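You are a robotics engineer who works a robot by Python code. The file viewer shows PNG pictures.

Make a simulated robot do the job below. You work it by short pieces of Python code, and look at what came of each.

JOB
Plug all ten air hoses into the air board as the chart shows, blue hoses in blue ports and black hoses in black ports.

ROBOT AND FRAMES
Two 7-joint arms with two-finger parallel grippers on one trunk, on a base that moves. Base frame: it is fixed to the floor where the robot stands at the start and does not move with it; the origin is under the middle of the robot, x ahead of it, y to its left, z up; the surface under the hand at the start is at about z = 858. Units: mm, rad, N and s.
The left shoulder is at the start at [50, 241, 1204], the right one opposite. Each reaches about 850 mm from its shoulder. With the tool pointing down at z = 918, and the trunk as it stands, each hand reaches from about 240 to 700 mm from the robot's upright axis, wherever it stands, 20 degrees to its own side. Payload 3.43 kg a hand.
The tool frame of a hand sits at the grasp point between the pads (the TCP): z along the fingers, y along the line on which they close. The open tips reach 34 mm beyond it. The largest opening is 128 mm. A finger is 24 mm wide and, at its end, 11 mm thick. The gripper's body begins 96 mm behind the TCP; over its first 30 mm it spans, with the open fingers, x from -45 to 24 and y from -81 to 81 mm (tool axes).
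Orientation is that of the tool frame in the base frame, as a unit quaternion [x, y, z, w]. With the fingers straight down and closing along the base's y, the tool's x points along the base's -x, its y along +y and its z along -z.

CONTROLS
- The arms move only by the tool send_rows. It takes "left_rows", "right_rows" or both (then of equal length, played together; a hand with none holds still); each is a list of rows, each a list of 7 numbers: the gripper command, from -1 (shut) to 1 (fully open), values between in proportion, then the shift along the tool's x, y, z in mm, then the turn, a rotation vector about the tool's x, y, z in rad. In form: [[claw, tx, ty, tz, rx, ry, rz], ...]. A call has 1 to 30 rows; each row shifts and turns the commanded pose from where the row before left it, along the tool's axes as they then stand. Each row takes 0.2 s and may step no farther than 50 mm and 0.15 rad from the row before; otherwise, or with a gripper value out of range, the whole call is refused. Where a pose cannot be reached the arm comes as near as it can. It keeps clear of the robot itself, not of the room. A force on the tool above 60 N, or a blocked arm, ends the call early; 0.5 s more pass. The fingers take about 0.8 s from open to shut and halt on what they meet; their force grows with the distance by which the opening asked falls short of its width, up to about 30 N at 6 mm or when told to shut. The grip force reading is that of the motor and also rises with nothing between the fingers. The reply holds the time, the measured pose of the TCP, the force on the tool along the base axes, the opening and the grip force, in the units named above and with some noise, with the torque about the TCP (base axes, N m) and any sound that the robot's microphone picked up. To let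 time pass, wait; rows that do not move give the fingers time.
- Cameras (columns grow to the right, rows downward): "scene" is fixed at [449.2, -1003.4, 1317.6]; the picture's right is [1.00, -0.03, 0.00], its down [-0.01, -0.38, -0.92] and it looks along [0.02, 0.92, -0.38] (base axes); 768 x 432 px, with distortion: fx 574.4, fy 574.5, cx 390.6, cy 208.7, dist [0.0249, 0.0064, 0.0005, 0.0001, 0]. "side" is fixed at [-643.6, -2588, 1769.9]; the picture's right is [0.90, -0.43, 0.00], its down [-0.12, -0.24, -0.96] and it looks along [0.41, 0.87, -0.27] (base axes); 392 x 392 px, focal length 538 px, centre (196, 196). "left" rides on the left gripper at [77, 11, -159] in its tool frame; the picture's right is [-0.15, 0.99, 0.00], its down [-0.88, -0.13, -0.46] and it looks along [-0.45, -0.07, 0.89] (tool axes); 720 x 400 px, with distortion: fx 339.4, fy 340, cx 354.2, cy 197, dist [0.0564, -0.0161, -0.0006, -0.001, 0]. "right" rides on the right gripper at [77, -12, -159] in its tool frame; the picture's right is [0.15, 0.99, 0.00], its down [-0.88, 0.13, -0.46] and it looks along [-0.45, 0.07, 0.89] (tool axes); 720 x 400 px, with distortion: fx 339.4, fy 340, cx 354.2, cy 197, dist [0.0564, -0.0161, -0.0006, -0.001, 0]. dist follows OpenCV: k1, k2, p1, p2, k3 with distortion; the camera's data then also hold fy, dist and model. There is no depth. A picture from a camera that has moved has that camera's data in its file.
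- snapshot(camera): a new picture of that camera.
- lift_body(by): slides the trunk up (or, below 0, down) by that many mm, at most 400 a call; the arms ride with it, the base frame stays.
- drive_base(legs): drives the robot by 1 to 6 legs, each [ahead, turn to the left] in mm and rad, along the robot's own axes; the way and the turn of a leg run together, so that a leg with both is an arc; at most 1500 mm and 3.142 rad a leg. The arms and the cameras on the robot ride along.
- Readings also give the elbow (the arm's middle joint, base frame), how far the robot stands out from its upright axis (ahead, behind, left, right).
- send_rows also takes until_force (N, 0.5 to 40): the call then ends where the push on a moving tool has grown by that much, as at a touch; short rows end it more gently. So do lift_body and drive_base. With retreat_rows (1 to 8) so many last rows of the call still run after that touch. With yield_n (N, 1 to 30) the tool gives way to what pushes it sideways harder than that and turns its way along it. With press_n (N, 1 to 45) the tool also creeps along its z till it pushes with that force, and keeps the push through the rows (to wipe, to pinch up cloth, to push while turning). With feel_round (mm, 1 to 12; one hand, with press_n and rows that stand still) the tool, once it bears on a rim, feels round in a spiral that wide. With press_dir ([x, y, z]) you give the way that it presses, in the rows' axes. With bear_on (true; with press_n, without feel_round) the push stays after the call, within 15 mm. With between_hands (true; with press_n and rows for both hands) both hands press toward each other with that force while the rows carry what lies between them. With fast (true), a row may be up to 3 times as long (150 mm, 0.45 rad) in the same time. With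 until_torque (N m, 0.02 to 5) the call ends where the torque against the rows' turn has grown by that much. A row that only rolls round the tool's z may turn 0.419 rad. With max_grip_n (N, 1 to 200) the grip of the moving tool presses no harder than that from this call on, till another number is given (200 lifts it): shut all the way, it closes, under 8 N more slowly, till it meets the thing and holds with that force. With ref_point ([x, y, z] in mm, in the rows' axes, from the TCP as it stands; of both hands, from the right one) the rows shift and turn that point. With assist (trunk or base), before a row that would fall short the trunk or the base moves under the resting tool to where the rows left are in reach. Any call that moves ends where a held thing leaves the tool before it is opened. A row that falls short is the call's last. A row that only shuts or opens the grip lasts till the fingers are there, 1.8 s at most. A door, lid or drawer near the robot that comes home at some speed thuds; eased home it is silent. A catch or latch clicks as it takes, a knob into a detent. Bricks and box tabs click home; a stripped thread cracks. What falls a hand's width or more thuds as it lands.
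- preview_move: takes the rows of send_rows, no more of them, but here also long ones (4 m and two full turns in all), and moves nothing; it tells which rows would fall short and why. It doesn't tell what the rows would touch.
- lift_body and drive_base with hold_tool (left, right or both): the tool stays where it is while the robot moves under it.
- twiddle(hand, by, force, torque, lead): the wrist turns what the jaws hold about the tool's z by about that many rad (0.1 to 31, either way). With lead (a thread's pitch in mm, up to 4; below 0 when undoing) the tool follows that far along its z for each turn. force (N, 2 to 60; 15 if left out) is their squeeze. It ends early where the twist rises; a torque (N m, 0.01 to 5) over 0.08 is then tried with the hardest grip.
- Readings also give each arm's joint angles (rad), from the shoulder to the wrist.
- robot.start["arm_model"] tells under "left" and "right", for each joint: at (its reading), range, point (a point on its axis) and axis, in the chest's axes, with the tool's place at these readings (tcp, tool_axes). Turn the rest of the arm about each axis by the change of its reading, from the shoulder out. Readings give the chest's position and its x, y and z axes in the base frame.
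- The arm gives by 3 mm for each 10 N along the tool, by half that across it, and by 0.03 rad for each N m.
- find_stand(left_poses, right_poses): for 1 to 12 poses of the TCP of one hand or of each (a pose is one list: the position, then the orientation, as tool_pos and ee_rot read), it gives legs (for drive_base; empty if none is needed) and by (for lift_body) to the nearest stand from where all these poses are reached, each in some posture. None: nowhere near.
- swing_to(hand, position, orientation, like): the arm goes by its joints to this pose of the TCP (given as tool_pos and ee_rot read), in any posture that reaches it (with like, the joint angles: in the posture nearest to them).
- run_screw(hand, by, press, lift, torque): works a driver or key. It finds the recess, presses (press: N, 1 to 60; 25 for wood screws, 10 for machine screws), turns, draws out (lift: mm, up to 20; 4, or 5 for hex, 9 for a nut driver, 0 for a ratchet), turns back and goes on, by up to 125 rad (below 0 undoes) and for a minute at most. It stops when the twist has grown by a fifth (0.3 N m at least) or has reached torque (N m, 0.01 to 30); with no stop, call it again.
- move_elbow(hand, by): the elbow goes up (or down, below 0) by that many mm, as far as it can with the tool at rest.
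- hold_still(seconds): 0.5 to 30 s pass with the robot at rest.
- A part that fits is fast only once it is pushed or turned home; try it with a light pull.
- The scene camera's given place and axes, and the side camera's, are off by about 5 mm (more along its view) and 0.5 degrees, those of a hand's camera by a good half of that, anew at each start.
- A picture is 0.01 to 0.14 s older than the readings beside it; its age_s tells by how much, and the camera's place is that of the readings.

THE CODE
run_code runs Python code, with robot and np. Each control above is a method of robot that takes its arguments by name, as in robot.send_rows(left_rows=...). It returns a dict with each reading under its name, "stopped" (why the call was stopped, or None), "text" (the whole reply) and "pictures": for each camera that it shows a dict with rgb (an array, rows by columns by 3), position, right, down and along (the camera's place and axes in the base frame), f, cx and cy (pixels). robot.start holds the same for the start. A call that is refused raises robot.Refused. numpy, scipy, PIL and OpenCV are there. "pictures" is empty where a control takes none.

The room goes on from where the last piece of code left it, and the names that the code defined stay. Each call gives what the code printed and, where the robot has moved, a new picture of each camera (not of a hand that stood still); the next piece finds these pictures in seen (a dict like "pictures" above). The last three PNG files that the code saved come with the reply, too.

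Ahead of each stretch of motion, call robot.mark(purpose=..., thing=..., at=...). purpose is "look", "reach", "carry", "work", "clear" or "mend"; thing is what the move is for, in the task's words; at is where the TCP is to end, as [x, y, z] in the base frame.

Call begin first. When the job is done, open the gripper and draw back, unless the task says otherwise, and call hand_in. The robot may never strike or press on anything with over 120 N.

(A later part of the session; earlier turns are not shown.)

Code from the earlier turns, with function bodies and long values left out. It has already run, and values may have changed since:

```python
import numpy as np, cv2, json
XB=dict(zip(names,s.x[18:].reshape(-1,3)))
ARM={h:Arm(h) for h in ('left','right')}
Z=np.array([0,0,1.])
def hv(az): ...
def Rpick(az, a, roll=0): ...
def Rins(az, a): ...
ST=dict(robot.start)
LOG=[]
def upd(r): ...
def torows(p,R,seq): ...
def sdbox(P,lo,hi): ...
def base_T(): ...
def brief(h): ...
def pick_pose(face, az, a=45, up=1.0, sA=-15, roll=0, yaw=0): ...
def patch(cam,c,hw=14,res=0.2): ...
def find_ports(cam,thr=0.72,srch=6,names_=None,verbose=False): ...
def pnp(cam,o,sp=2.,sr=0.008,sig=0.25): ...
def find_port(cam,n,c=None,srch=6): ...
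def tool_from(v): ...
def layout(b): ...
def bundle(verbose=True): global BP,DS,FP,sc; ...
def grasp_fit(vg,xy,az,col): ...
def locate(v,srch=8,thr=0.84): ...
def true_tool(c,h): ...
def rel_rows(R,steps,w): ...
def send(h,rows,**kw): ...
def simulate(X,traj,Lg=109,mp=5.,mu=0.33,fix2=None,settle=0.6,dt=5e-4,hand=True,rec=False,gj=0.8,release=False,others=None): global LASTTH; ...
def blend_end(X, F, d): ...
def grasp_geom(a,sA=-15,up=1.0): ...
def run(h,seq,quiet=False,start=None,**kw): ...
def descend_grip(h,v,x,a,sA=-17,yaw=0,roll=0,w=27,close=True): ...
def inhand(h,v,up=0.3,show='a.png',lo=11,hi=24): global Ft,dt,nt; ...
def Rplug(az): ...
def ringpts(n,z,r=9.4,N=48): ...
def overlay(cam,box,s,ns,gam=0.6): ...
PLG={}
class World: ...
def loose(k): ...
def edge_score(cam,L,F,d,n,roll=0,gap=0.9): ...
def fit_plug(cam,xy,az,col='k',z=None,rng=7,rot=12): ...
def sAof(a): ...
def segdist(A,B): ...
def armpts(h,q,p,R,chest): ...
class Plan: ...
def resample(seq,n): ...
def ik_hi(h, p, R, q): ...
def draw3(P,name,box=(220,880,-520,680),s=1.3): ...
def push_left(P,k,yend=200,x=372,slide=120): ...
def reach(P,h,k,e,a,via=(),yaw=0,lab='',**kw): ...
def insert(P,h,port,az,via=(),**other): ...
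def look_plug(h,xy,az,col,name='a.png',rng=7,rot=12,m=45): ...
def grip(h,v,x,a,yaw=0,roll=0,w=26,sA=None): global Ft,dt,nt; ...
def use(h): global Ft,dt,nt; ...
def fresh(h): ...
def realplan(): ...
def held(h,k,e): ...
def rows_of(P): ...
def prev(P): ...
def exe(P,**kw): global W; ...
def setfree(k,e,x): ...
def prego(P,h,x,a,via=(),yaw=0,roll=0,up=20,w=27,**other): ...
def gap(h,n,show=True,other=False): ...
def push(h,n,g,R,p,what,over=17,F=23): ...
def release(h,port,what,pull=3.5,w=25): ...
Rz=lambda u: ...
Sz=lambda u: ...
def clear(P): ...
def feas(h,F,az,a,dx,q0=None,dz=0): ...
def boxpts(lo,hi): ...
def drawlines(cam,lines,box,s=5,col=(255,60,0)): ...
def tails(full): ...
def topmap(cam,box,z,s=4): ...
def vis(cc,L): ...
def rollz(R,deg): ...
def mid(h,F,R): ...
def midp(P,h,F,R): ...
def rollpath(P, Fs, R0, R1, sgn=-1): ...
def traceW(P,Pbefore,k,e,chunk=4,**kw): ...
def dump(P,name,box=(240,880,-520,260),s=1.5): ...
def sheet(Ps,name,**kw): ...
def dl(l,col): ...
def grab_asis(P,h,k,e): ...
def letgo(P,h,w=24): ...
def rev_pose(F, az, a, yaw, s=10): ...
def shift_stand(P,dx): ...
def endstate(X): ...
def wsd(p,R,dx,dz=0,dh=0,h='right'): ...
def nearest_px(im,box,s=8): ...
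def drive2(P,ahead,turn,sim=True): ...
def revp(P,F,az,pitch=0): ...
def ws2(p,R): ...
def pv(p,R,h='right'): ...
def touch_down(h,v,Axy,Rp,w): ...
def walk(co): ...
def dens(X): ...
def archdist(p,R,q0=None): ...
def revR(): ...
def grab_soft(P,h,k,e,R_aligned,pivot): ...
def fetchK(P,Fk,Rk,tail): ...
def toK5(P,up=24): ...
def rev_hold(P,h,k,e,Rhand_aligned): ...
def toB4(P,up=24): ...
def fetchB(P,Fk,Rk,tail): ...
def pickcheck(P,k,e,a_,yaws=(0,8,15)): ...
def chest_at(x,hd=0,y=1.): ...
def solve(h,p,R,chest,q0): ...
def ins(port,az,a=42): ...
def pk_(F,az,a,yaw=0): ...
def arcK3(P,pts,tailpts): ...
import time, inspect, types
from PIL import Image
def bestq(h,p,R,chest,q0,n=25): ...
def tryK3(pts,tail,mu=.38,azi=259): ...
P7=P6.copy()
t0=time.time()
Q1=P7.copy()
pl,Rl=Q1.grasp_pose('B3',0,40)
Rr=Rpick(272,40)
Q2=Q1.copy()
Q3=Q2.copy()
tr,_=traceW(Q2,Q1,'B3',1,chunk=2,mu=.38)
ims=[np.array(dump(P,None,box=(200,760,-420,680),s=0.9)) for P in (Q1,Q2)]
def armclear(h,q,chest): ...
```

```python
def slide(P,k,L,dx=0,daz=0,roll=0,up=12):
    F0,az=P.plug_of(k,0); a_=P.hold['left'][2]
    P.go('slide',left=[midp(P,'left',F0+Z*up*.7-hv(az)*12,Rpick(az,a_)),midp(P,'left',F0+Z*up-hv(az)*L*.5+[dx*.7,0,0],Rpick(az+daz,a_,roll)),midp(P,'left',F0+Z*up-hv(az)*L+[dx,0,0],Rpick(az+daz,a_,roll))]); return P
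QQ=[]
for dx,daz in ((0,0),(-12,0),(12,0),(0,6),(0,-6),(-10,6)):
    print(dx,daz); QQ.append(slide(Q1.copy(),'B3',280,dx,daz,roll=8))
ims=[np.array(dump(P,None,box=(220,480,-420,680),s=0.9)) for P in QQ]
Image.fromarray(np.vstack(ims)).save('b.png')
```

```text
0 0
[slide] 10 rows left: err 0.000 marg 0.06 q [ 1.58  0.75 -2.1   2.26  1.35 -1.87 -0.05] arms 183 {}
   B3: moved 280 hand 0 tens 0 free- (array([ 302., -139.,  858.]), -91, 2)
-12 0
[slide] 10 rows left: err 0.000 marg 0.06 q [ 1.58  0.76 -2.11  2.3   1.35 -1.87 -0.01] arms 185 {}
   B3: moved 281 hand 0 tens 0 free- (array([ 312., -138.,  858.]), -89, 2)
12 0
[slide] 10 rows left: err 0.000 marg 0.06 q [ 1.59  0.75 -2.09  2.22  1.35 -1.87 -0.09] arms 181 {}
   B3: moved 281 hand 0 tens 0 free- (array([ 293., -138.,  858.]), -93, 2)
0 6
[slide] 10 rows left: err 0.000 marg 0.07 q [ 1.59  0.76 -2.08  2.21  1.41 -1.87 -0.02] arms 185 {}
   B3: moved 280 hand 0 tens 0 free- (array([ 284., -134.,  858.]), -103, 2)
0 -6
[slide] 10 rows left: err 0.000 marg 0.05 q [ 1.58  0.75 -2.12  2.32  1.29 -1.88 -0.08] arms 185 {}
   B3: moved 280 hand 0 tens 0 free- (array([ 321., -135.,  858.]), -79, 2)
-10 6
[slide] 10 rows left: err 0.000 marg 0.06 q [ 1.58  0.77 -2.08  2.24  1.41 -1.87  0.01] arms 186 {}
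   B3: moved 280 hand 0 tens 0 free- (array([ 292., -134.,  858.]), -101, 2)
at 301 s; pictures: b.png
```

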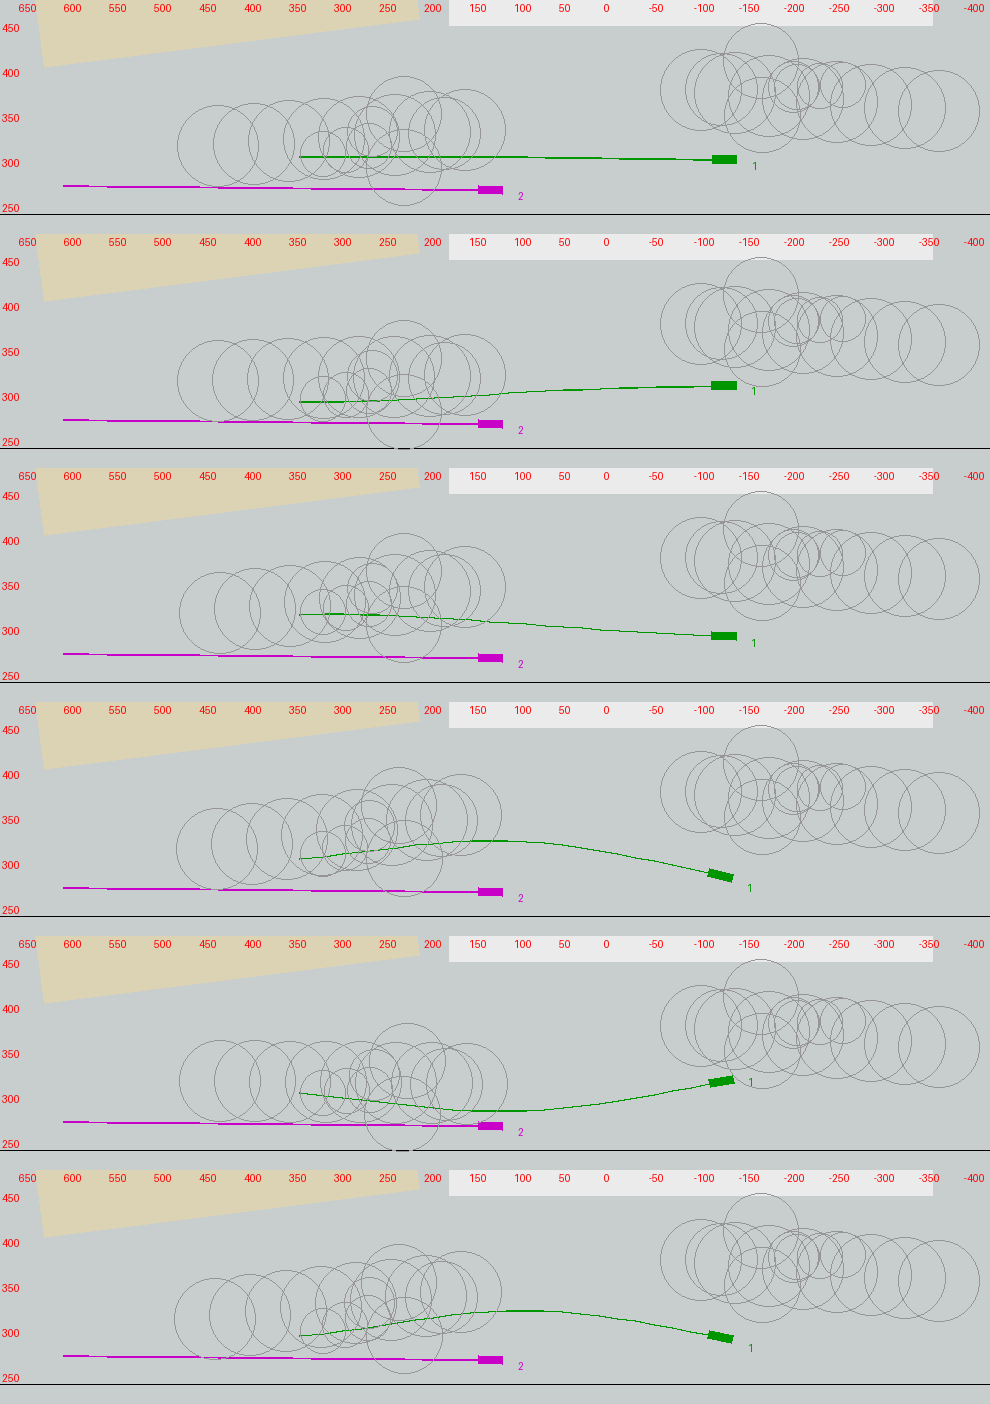

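```python
t0=time.time()
Q2=slide(Q1.copy(),'B3',270,0,-3,roll=8)
Q3=Q2.copy(); reach(Q3,'right','B3',1,40)
def carry2(P,k,lw,rw,**kw):
    Fl,azl=P.plug_of(k,0); Fr,azr=P.plug_of(k,1)
    P.go('carry',left=[P.tilt('left',Fl+[15,-10,25],azl+3,8)]+lw,right=[P.tilt('right',Fr+[4,4,35],azr,8)]+rw,blend=50,**kw)
    full,_=rows_of(P); s_=P.seqs[-1]
    print('   tails',[round(np.linalg.norm((pl+Rl@(P.hold['left'][3]-27.5*grasp_geom(P.hold['left'][2])[1]))-(pr+Rr@(P.hold['right'][3]-27.5*grasp_geom(P.hold['right'][2])[1])))) for (pl,Rl,_),(pr,Rr,_) in zip(s_['left'],s_['right'])])
    return P
Q4=Q3.copy()
carry2(Q4,'B3',[Q4.tilt('left',(375,230,930),100,50),Q4.up('left',(430,80,1000),125),Q4.up('left',(490,-20,1020),155),Q4.up('left',(520,-50,1000),168)],
   [Q4.tilt('right',(380,-150,980),268,55),Q4.up('right',(480,-200,1110),262),Q4.up('right',(600,-250,1135),262),Q4.up('right',(672,-262,1040),264),Q4.up('right',(655,-215,945),266),Q4.up('right',XB['V5b']+Z*24,266)])
draw3(Q4,'a.png',box=(240,880,-520,260),s=1.3); print(time.time()-t0)
```

```text
[slide] 10 rows left: err 0.000 marg 0.05 q [ 1.57  0.8  -2.1   2.3   1.28 -1.89 -0.1 ] arms 193 {}
   B3: moved 270 hand 0 tens 0 free- (array([ 311., -128.,  858.]), -85, 2)
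[reach B3-] 8 rows right: err 0.000 marg 0.20 q [ 1.57 -0.09 -2.04  1.87  1.65 -1.79  0.31] arms 31 {}
   B3: moved 0 hand 0 tens 0 free- (array([ 311., -128.,  858.]), -85, 2)
[carry] 24 rows left: err 0.020 marg 0.03 q [ 1.8   0.18 -1.83  2.09  0.79 -1.45  1.85] right: err 0.000 marg 0.20 q [ 1.42  0.64 -1.63  0.72  2.49 -1.34 -1.62] arms 37 {}
   B3: moved 505 hand 0 tens 8 twist -2
   tails [428, 424, 419, 411, 400, 390, 379, 370, 363, 360, 359, 360, 364, 370, 374, 377, 371, 352, 334, 303, 264, 236, 219, 213]
8.493415594100952
at 301 s; pictures: a.png
```

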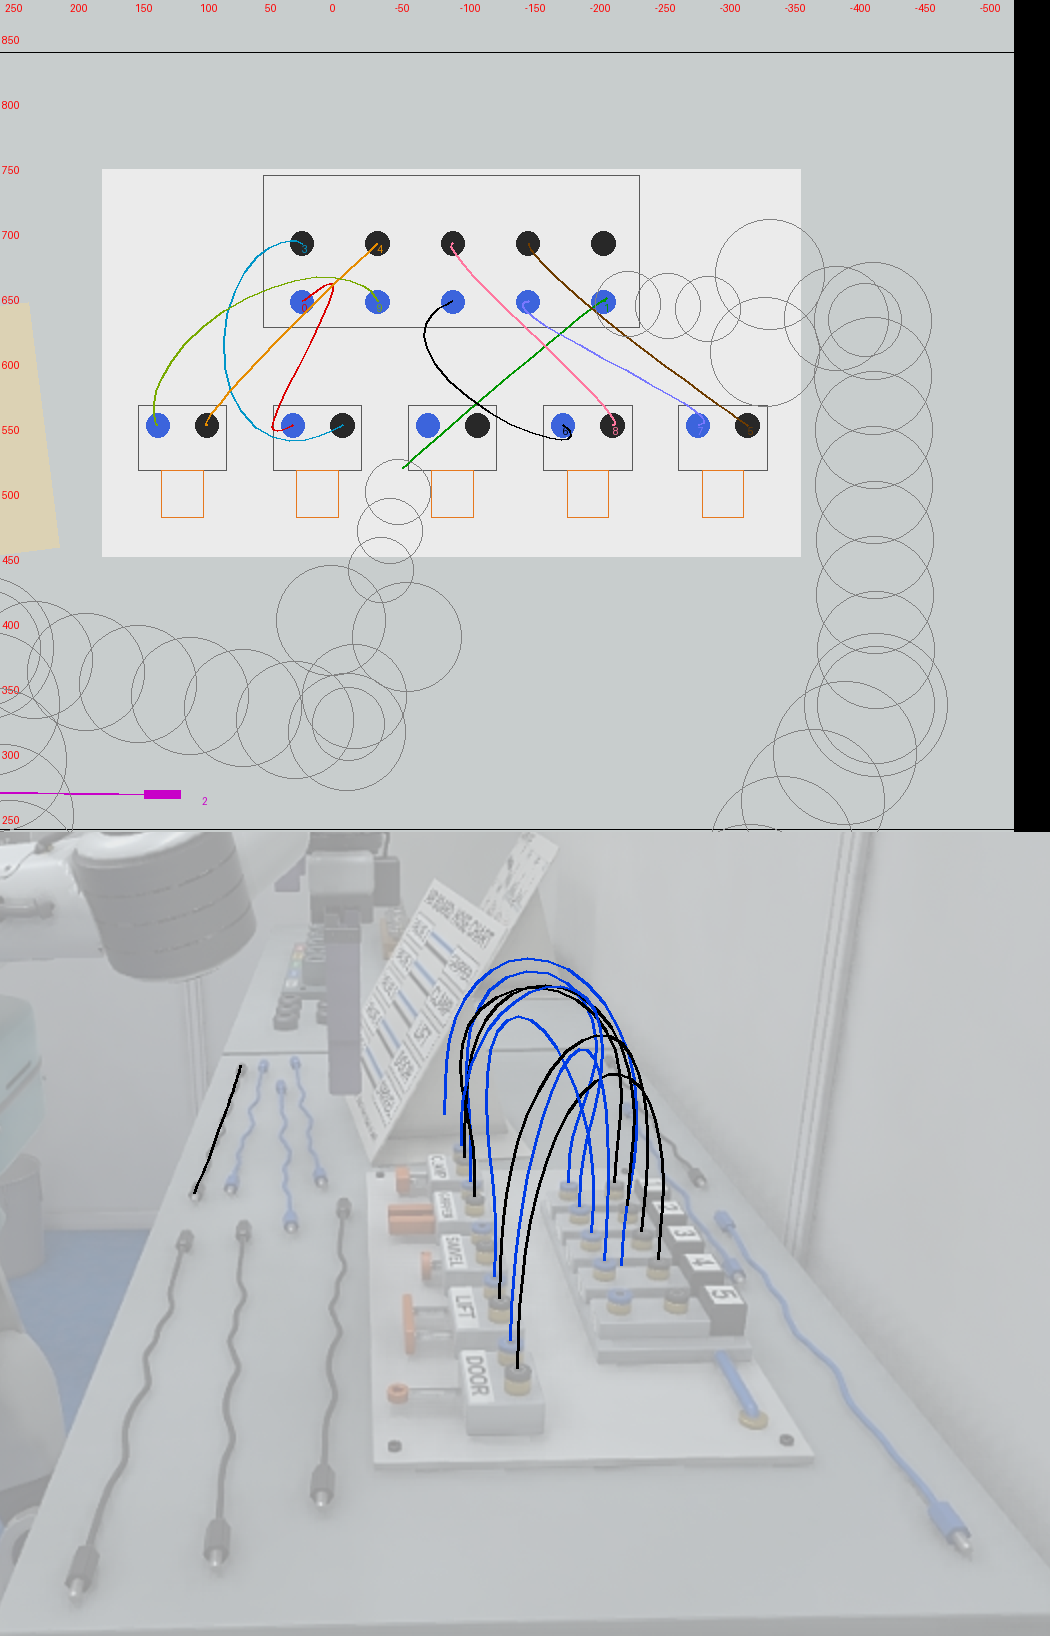

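```python
t0=time.time()
Q5=Q4.copy(); Q5.go('in',right=[Q5.up('right',XB['V5b'],266)],rep=False,settle=.2); Q5.seat('right','V5b')
Q5.go('to SWb',left=[Q5.up('left',XB['SWb']+Z*24,168)],right=[Q5.back('right',60,0),(np.array([600,-400,990.]),Rpick(262,-30),27)])
Q5.go('in',left=[Q5.up('left',XB['SWb'],168)],rep=True,settle=.6); Q5.seat('left','SWb')
draw3(Q5,'a.png',box=(240,880,-520,260),s=1.3); print(time.time()-t0)
```

```text
[to SWb] 8 rows left: err 0.000 marg 0.43 q [ 1.69  0.08 -1.99  1.89  0.64 -1.31  1.91] right: err 0.000 marg 0.22 q [ 1.72  0.89 -1.95  0.85  2.35 -1.43 -1.58] arms 199 {}
   B3: moved 83 hand 0 tens 0 twist -11
   B5: moved 33 hand 0 tens 0 twist -134
[in] 3 rows left: err 0.000 marg 0.48 q [ 1.61  0.08 -2.    1.87  0.57 -1.32  1.9 ] arms 261 {}
   B3: moved 24 hand 0 tens 0 twist -11
   K3: moved 14 hand 0 tens 0 twist -79
4.205540418624878
at 301 s; pictures: a.png
```

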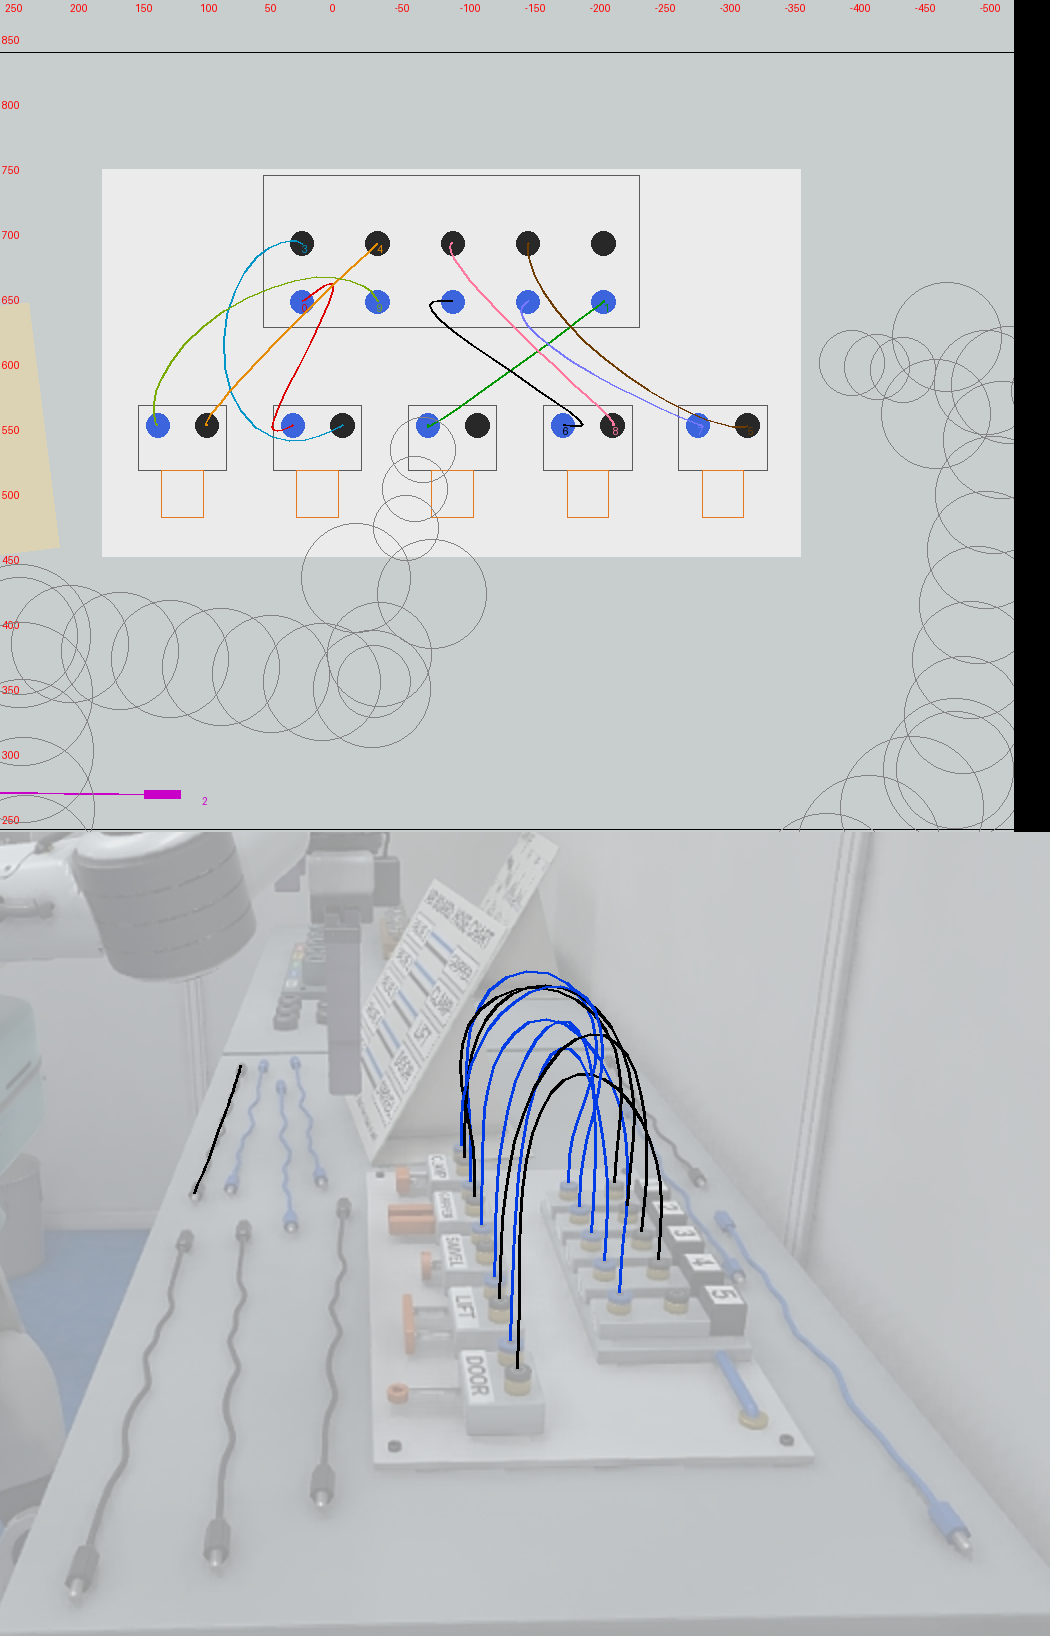

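```python
a=41
P=realplan(); P.kw=dict(mu=.38)
b=P.back('right',50,20)
Rk=Rpick(PLG['K3+'][2]+8+9,a)
wps=[(np.array(F,float),R_,27) for F,R_ in rollpath(P,[((485,-335,1000),.15),((445,-230,1005),.6),((398,-60,955),1)],b[1],Rk,+1)]
P.go('retreat',right=[b]+wps)
robot.mark(purpose='reach',thing='black hose for VALVE 4 and DOOR',at=wps[-1][0].tolist())
r=exe(P)
if not r['stopped']:
    P=realplan(); P.kw=dict(mu=.38); drive2(P,-70,-0.157)
    robot.mark(purpose='reach',thing='black hose for VALVE 4 and DOOR (step back to reach it)',at=P.H['right'][0].tolist())
    r=upd(robot.drive_base(legs=[[-70,-0.157]])); W=P.W
    print(r['stopped'],[l for l in r['text'].split('\n') if l.startswith(('robot x','chest'))]); brief('right'); brief('left')
```

```text
[retreat] 24 rows right: err 0.000 marg 0.12 q [ 1.32  1.23 -1.59  2.37  1.79 -0.87  2.4 ] arms 372 {}
   
preview: every row is in reach
  >> ['stops so far: 1']
right t 305.8 pos [398.3 -61.6 963.1] F [-0.3, 0.2, -1.2] T [0.03, -0.01, -0.01] open 26.4 grip 0.1 q [0.66, 1.134, -0.829, 2.372, 1.688, -1.15, 2.44] stopped None
   off target [ 0.3 -1.6  8.1] [ 0.57 -0.28  0.52]
chest [98.9, 1.9, 1204.5]
   
drive -> [  29.19   -3.61 1204.49] {'left': array([258.07, 589.24, 949.78]), 'right': array([ 316.2 , -112.24,  961.94])} {'r-act': 57}
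None ['robot x, y, heading: [30.5, -1.5, -0.001]', 'chest position: [29.5, -4.4, 1204.4]', 'chest axes: [[1.0, 0.0004, 0.0003], [-0.0004, 1.0, 0.0], [-0.0003, 0.0, 1.0]]']
right t 307.1 pos [ 315.3 -111.8  962.3] F [-0.2, 0.5, 0.3] T [0.04, -0.02, 0.02] open 26.4 grip 0.0 q [0.656, 1.138, -0.829, 2.375, 1.684, -1.145, 2.449] stopped None
left t 307.1 pos [259.2 590.  949.1] F [0.0, 0.7, 0.0] T [-0.01, 0.05, -0.01] open 26.6 grip 0.1 q [0.99, 1.969, -1.417, 2.32, 0.846, -1.438, -0.995] stopped None
at 307 s; pictures: scene, right, left, side
```

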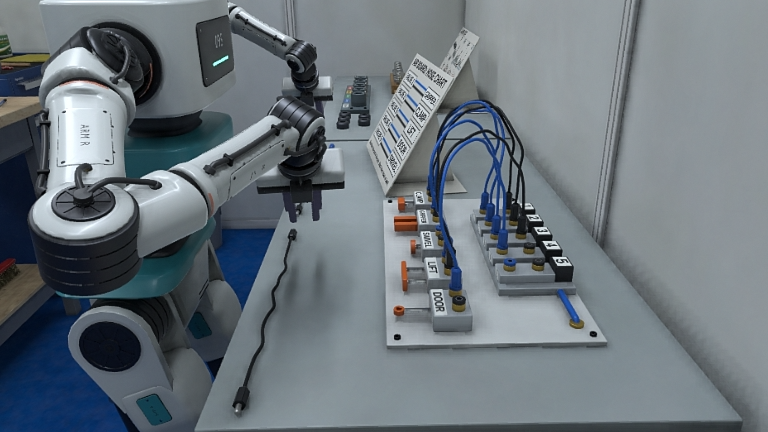

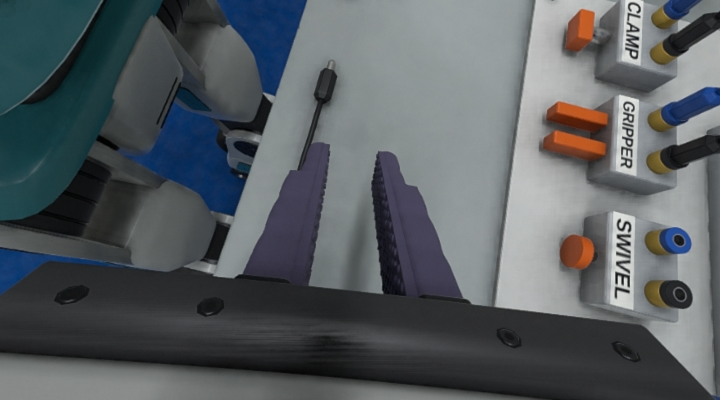

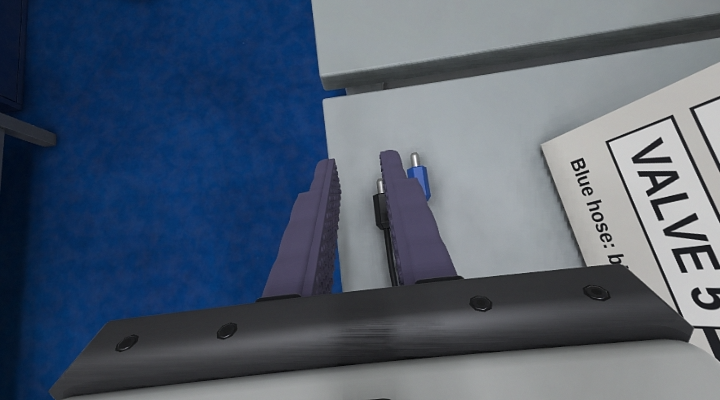

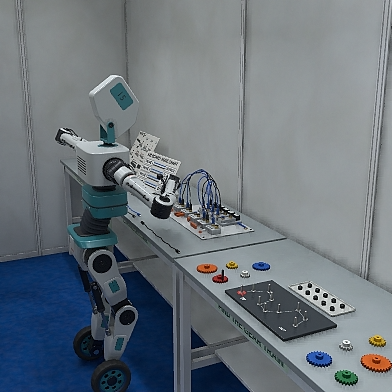

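```python
print(LOG[-2]['text'])
v,x=look_plug('right',PLG['K3+'][:2],PLG['K3+'][2],'k')
for a_,yw in ((41,8),(44,8),(44,12),(41,15)):
    P=realplan(); P.kw=dict(mu=.38)
    pp,Rp=pick_pose(x[:2],x[2],a_,up=0,sA=sAof(a_),yaw=yw)
    P.go('pre',right=[(pp+Z*24,Rp,27),(pp-Z*4,Rp,27)],sim=False); prev(P)
```

```text
time: 305.8
left_tool_pos: [231.7, 624.1, 948.1]
left_ee_rot: [0.612, 0.721, 0.219, -0.239]
left_force: [-0.7, -0.2, 0.6]
left_ft_torque: [-0.01, 0.01, -0.02]
left_opening: 26.6
left_grip_force: 0.0
left_joint angles: [0.99, 1.969, -1.417, 2.32, 0.846, -1.436, -0.995]
left_elbow: [-17.8, 524.2, 1261.9]
right_tool_pos: [398.3, -61.6, 963.1]
right_ee_rot: [0.554, 0.754, 0.213, -0.283]
right_force: [-0.3, 0.2, -1.2]
right_ft_torque: [0.03, -0.01, -0.01]
right_opening: 26.4
right_grip_force: 0.1
right_joint angles: [0.66, 1.134, -0.829, 2.372, 1.688, -1.15, 2.44]
right_elbow: [324.7, -481.5, 1099.3]
right joints allow a turn about the tool's z of: [0.524, -5.411]
trunk travel left (down, up): [-375.0, 26.0]
robot x, y, heading: [100.3, -0.6, 0.157]
stands out: [366.0, 280.0, 624.0, 584.0]
chest position: [98.9, 1.9, 1204.5]
chest axes: [[0.9877, 0.1567, 0.0001], [-0.1567, 0.9877, 0.0], [-0.0001, 0.0, 1.0]]
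stops so far: 1
plug [275.08  17.07  90.11] score 0.96
[pre] 7 rows right: err 0.000 marg 0.11 q [ 0.55  0.78 -1.12  2.34  1.14 -1.11  2.7 ] arms 312 {}
preview: every row is in reach
[pre] 7 rows right: err 0.000 marg 0.11 q [ 0.55  0.83 -1.13  2.33  1.18 -1.02  2.65] arms 322 {}
preview: every row is in reach
[pre] 7 rows right: err 0.000 marg 0.13 q [ 0.71  0.85 -1.28  2.29  1.29 -0.95  2.59] arms 323 {}
preview: every row is in reach
[pre] 7 rows right: err 0.000 marg 0.14 q [ 0.77  0.8  -1.3   2.28  1.3  -1.03  2.59] arms 315 {}
preview: every row is in reach
at 307 s; pictures: scene, side, a.png
```

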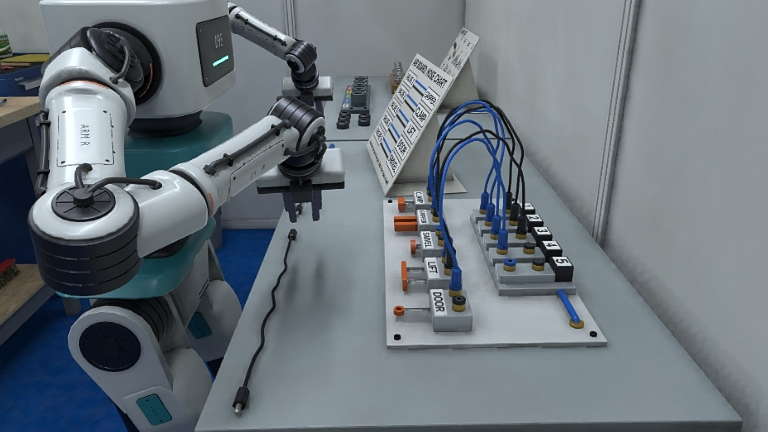

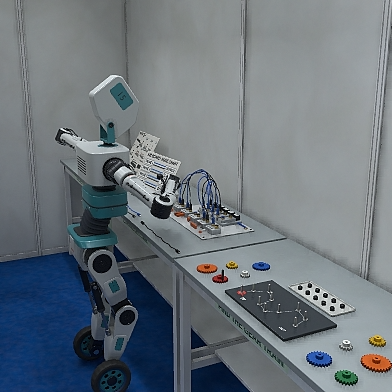

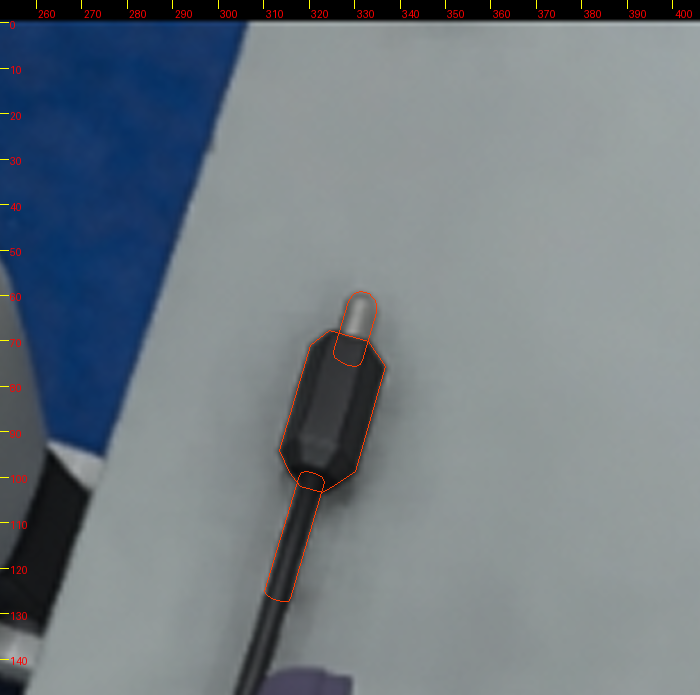

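```python
setfree('K3',0,x); a=42; yw=9
P=realplan(); P.kw=dict(mu=.38); pp=prego(P,'right',x,a,yaw=yw,up=24)
robot.mark(purpose='reach',thing='black hose for VALVE 4 and DOOR',at=pp.tolist())
r=exe(P)
v,x=look_plug('right',x[:2],x[2],'k')
```

```text
[pre] 6 rows right: err 0.000 marg 0.11 q [ 0.65  0.81 -1.13  2.38  1.22 -1.11  2.74] arms 307 {}
   
preview: every row is in reach
  >> ['stops so far: 1']
right t 308.8 pos [276.  -15.6 907.6] F [-0.1, -0.7, 0.0] T [0.0, 0.02, -0.02] open 26.4 grip 0.2 q [0.599, 0.791, -1.066, 2.388, 1.216, -1.155, 2.726] stopped None
   off target [-1.25 -0.15  0.11] [-0.3  -0.02 -0.08]
chest [29.4, -4.5, 1204.4]
plug [273.9   16.77  90.35] score 0.95
at 309 s; pictures: scene, right, side, a.png
```

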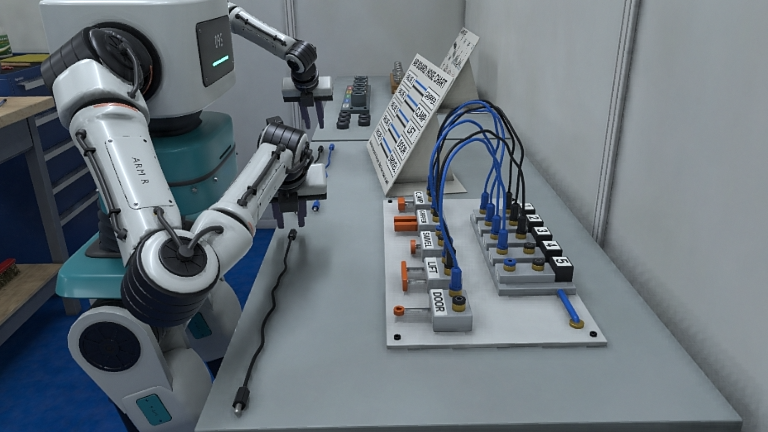

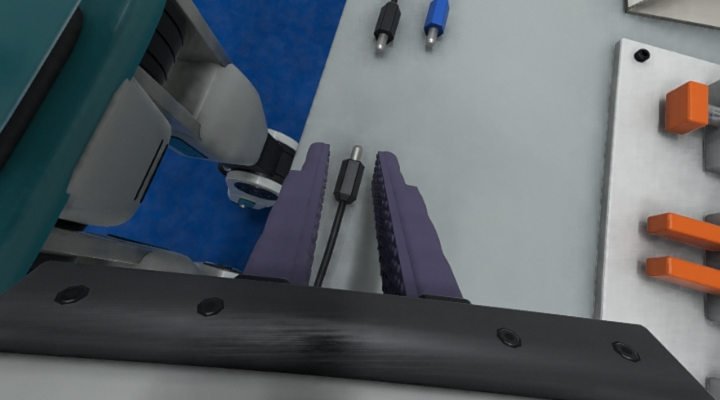

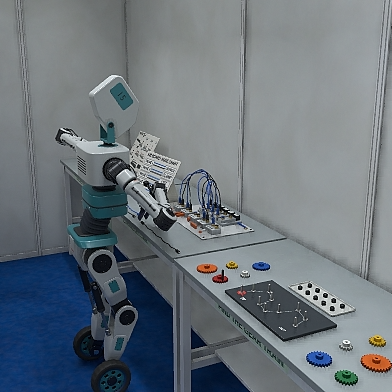

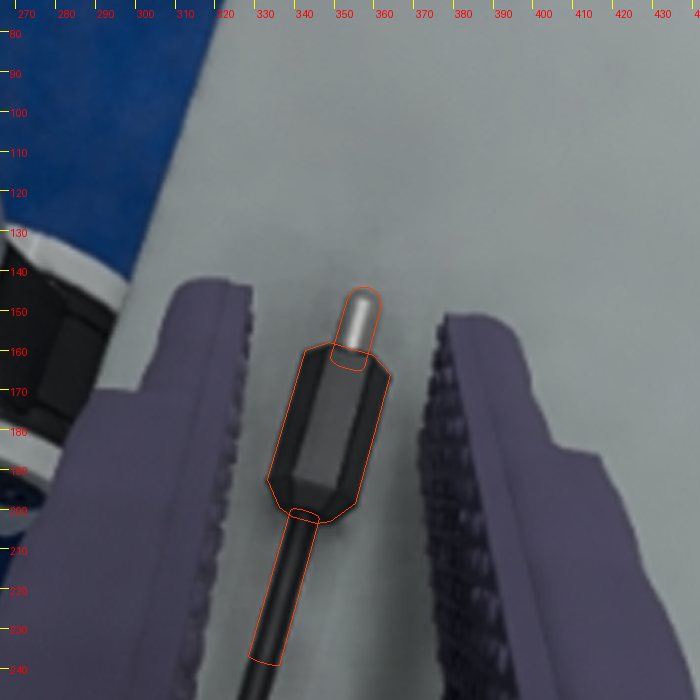

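```python
print(ST['right_elbow']); setfree('K3',0,x)
vg=grip('right',v,x,a,yaw=yw,w=26); held('right','K3',0); print(ST['right_elbow'])
```

```text
[217.6, -452.4, 1018.6]
  >> ['stops so far: 1', "stopped in row 8 (right hand): the force on the tool changed by as much as was asked; the commanded pose now lies on the row's line, as far along as the tool got"]
right t 310.9 pos [273.4 -15.2 882.3] F [-0.9, -0.6, -0.1] T [0.03, -0.04, -0.04] open 26.4 grip 0.0 q [0.545, 0.794, -1.098, 2.342, 1.176, -1.105, 2.662] stopped stopped in row 8 (right hand): the force on the tool changed by as much as was asked; the commanded pose now lies on the row's line, as far along as the tool got
corner [272.14  -1.47 850.47]
  >> ['stops so far: 1']
right t 311.4 pos [273.5 -15.2 882.4] F [0.9, 0.4, 0.1] T [0.02, 0.0, 0.01] open 14.8 grip 30.0 q [0.545, 0.794, -1.098, 2.342, 1.176, -1.105, 2.662] stopped None
sA -21.1 Ft [ 8.07  0.   42.76] dt [0.74 0.   0.67]
[206.2, -453.7, 1011.4]
at 311 s; pictures: scene, right, side, b.png
```

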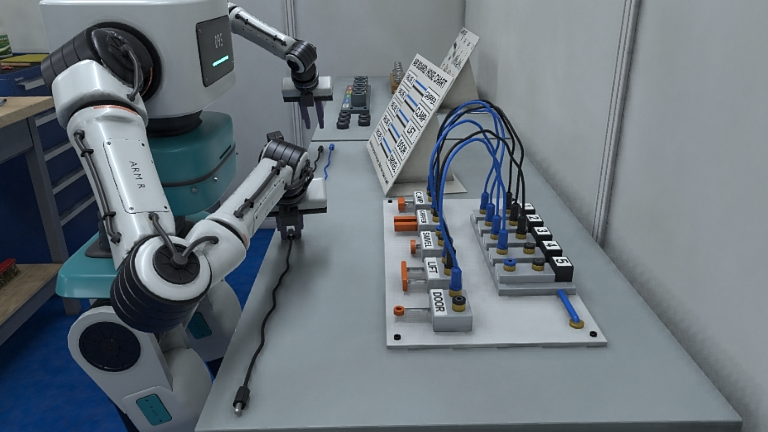

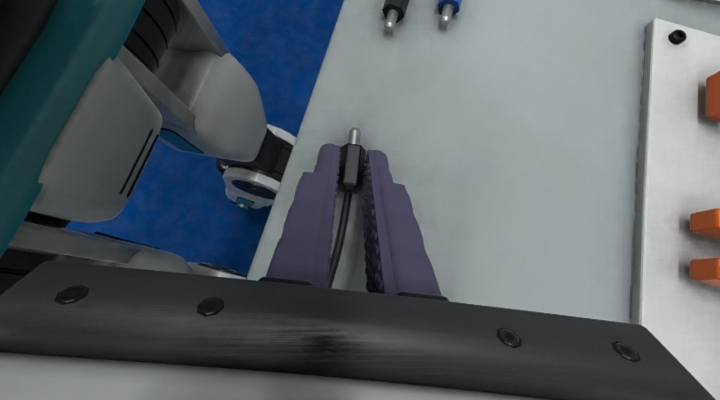

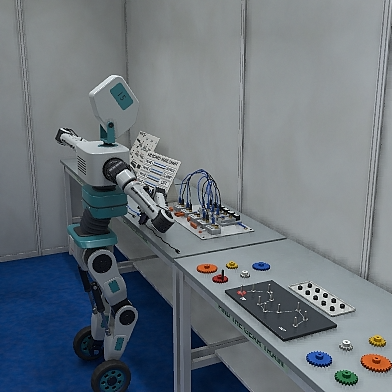

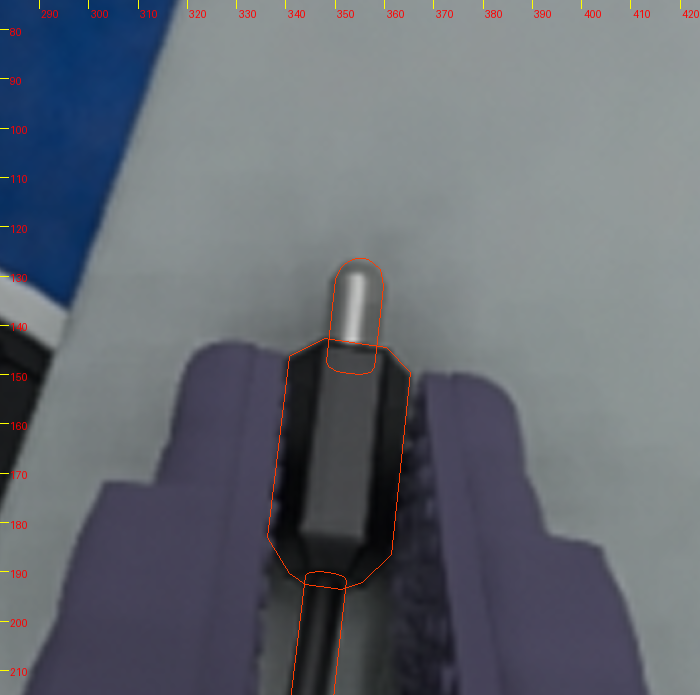

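```python
def prevall(P):
    full,rows=rows_of(P); n=len(next(iter(full.values()))); idx=np.unique(np.round(np.linspace(0,n-1,min(n,30))).astype(int))
    r=robot.preview_move(**{h+'_rows':torows(*P.H0[h][:2],[full[h][i] for i in idx]) for h in full}); print('preview all:',r['text'])
Pb=realplan(); Pb.kw=dict(mu=.38); a=Pb.hold['right'][2]; print(a)
P=Pb.copy(); F0=P.H['right'][0]+P.H['right'][1]@P.hold['right'][3]; azi=259
wp=[midp(P,'right',F0+[14,0,40],Rpick(99,a))]+[midp(P,'right',F,Rpick(az,a-pt)) for F,az,pt in [((392,-45,1040),88,0),((505,-180,1150),74,8)]]; R0=wp[-1][1]
wp+=[midp(P,'right',F,R_) for F,R_ in rollpath(P,[((610,-335,1140),.2),((660,-320,1065),.55),((685,-220,995),.9),((693,-152,945),1)],R0,Rins(azi,a))]
P.go('to V4k',blend=50,right=wp+[P.up('right',XB['V4k']+Z*24,azi)]); prevall(P)
tr,_=traceW(P,Pb,'K3',1,chunk=4,mu=.38); print(tr[:,:3].astype(int).tolist())
q=np.array(ST['right_joint angles']); c,Rc=base_T()
for i,(p,R,w) in enumerate(P.seqs[-1]['right']):
    q,e=ARM['right'].ik(Rc.T@(p-c),Rc.T@R,q,(0,0,0),pull=0.05,it=30,marg=0.02)
    if i%3==0: print(i,p.round(),q,(ARM['right'].fk(q,(0,0,0))[2]@Rc.T+c)[3].round(),round(e,3))
```

```text
42.22396161274018
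[to V4k] 38 rows right: err 0.000 marg 0.14 q [ 1.5   0.49 -1.8   0.67  2.59 -1.16 -1.49] arms 311 {}
   K3: moved 576 hand 11 tens 7 free- (array([ 493., -452.,  857.]), -144, 0)
preview all: every row is in reach
[[279, -467, 858], [268, -452, 857], [274, -440, 857], [333, -425, 857], [406, -436, 857], [443, -440, 857], [476, -443, 857], [487, -444, 857], [490, -449, 857], [493, -450, 857]]
0 [277. -15. 890.] [ 0.52  0.77 -1.04  2.35  1.18 -1.15  2.66] [ 204. -449. 1006.] 0.0
3 [323. -37. 971.] [ 0.66  0.77 -0.81  2.36  1.41 -1.32  2.75] [ 233. -451. 1028.] 0.0
6 [ 390.  -82. 1064.] [ 0.98  0.88 -0.74  2.22  1.72 -1.37  2.81] [ 261. -475. 1100.] 0.0
9 [ 455. -158. 1135.] [ 1.34  1.   -0.88  1.96  1.92 -1.48  2.75] [ 258. -498. 1176.] 0.0
12 [ 523. -247. 1178.] [ 1.6   1.01 -1.06  1.58  1.98 -1.62  2.39] [ 258. -500. 1219.] 0.0
15 [ 590. -342. 1172.] [ 1.67  0.91 -1.15  1.03  1.96 -1.74  1.58] [ 281. -480. 1233.] 0.0
18 [ 621. -361. 1151.] [ 1.67  0.82 -1.19  0.77  1.95 -1.75  1.01] [ 304. -459. 1235.] 0.0
21 [ 641. -355. 1125.] [ 1.62  0.74 -1.16  0.64  1.93 -1.73  0.53] [ 319. -442. 1225.] 0.0
24 [ 659. -348. 1100.] [ 1.6   0.62 -1.12  0.42  1.88 -1.74  0.01] [ 342. -411. 1222.] 0.0
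27 [ 668. -316. 1076.] [ 1.5   0.63 -1.04  0.55  1.87 -1.66 -0.31] [ 341. -413. 1197.] 0.0
30 [ 676. -280. 1052.] [ 1.42  0.6  -0.98  0.62  1.85 -1.58 -0.66] [ 344. -407. 1175.] 0.0
33 [ 683. -238. 1024.] [ 1.35  0.53 -0.93  0.64  1.82 -1.52 -1.04] [ 350. -390. 1155.] 0.0
36 [ 688. -176.  968.] [ 1.23  0.44 -0.89  0.68  1.77 -1.39 -1.31] [ 354. -363. 1119.] 0.0
at 311 s; pictures: scene, side
```

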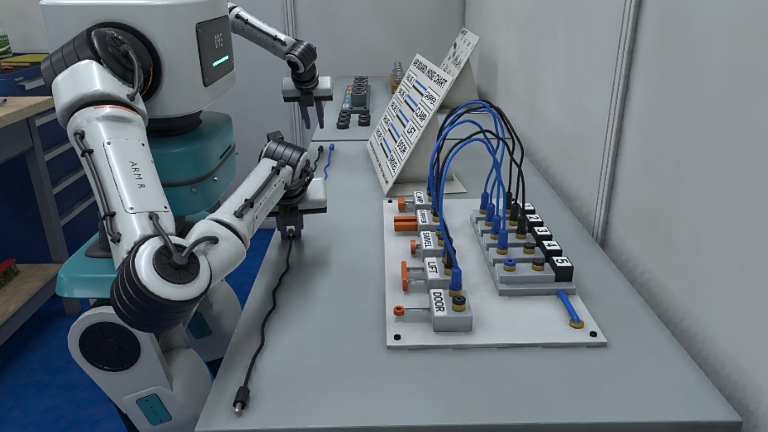

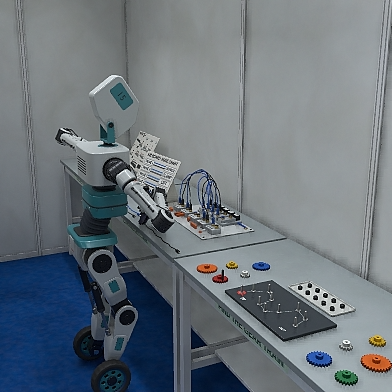

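```python
robot.mark(purpose='carry',thing='black hose to VALVE 4 black port',at=P.H['right'][0].tolist())
r=exe(P)
v,c,p,R,g=gap('right','V4k')
```

```text
preview: every row is in reach
  >> ['stops so far: 1']
  >> ['stops so far: 1']
right t 320.0 pos [ 689.6 -171.1  960.4] F [-0.2, -0.5, 0.2] T [0.02, -0.04, 0.0] open 14.8 grip 29.7 q [1.196, 0.389, -0.74, 0.644, 1.628, -1.438, -1.326] stopped None
   off target [ 1.88  0.97 -0.6 ] [0.1  0.31 0.05]
chest [29.1, -3.4, 1201.1]
face-port [ 1.92 -0.24 24.02] axis [-0.01 -0.   -1.  ] ports ['SWb', 'SWk', 'V4k', 'V5b', 'V5k'] (array([-0.82,  0.66,  0.95]), np.float64(0.07))
at 320 s; pictures: scene, right, side, a.png
```

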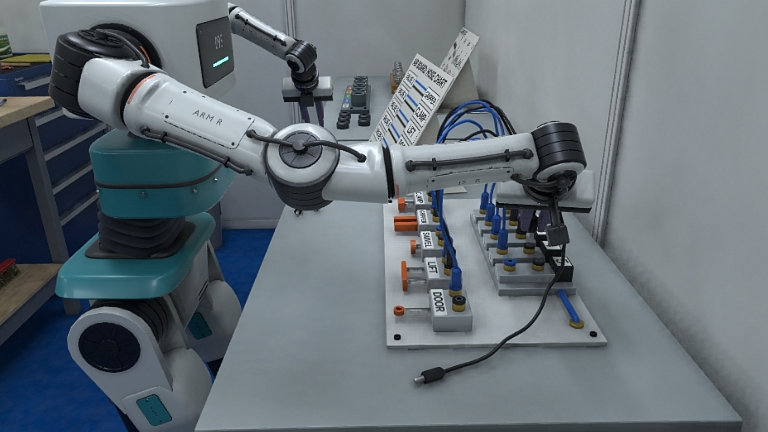

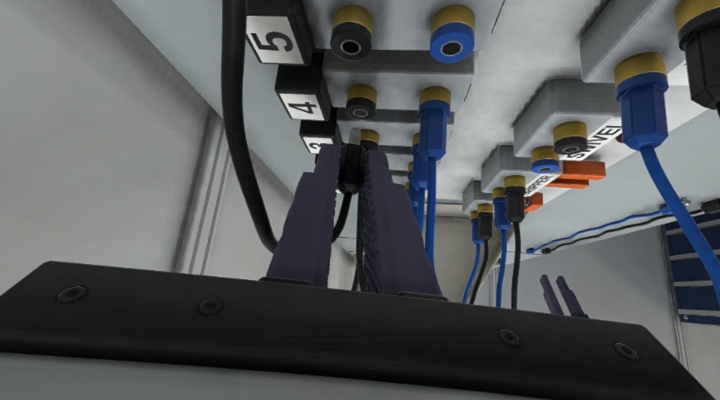

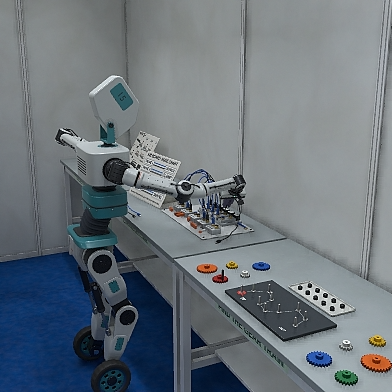

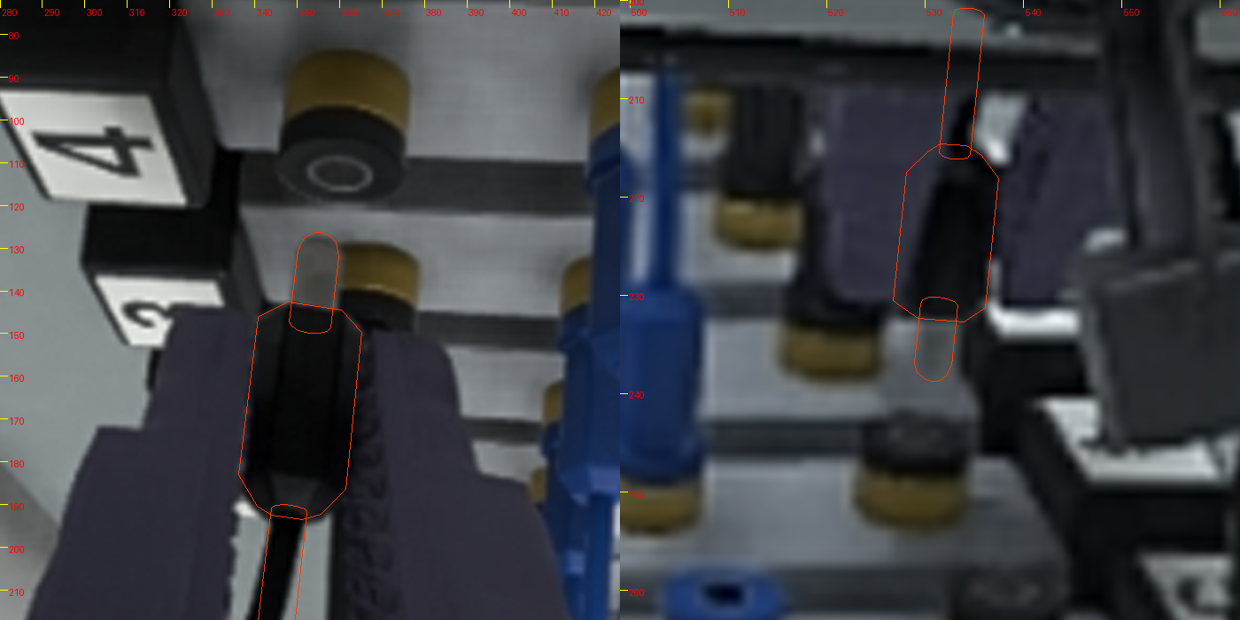

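```python
ok=push('right','V4k',g,R,p,'black hose into VALVE 4 black port')
print(ok)
v,c,p,R,g=gap('right','V4k')
```

```text
>> ['heard: snap', 'stops so far: 1', "stopped in row 12 (right hand): the force on the tool changed by as much as was asked; the commanded pose now lies on the row's line, as far along as the tool got"]
right t 323.2 pos [ 687.3 -172.   936.3] F [-1.9, -0.6, 3.3] T [0.08, 0.04, 0.03] open 14.8 grip 29.7 q [1.162, 0.368, -0.717, 0.588, 1.627, -1.417, -1.4] stopped stopped in row 12 (right hand): the force on the tool changed by as much as was asked; the commanded pose now lies on the row's line, as far along as the tool got
True
face-port [ 0.07  0.81 -0.75] axis [-0.    0.02 -1.  ] ports ['SWb', 'SWk', 'V5b', 'V5k'] (array([-1.25,  0.38,  0.09]), np.float64(0.11))
at 323 s; pictures: scene, right, side, a.png
```

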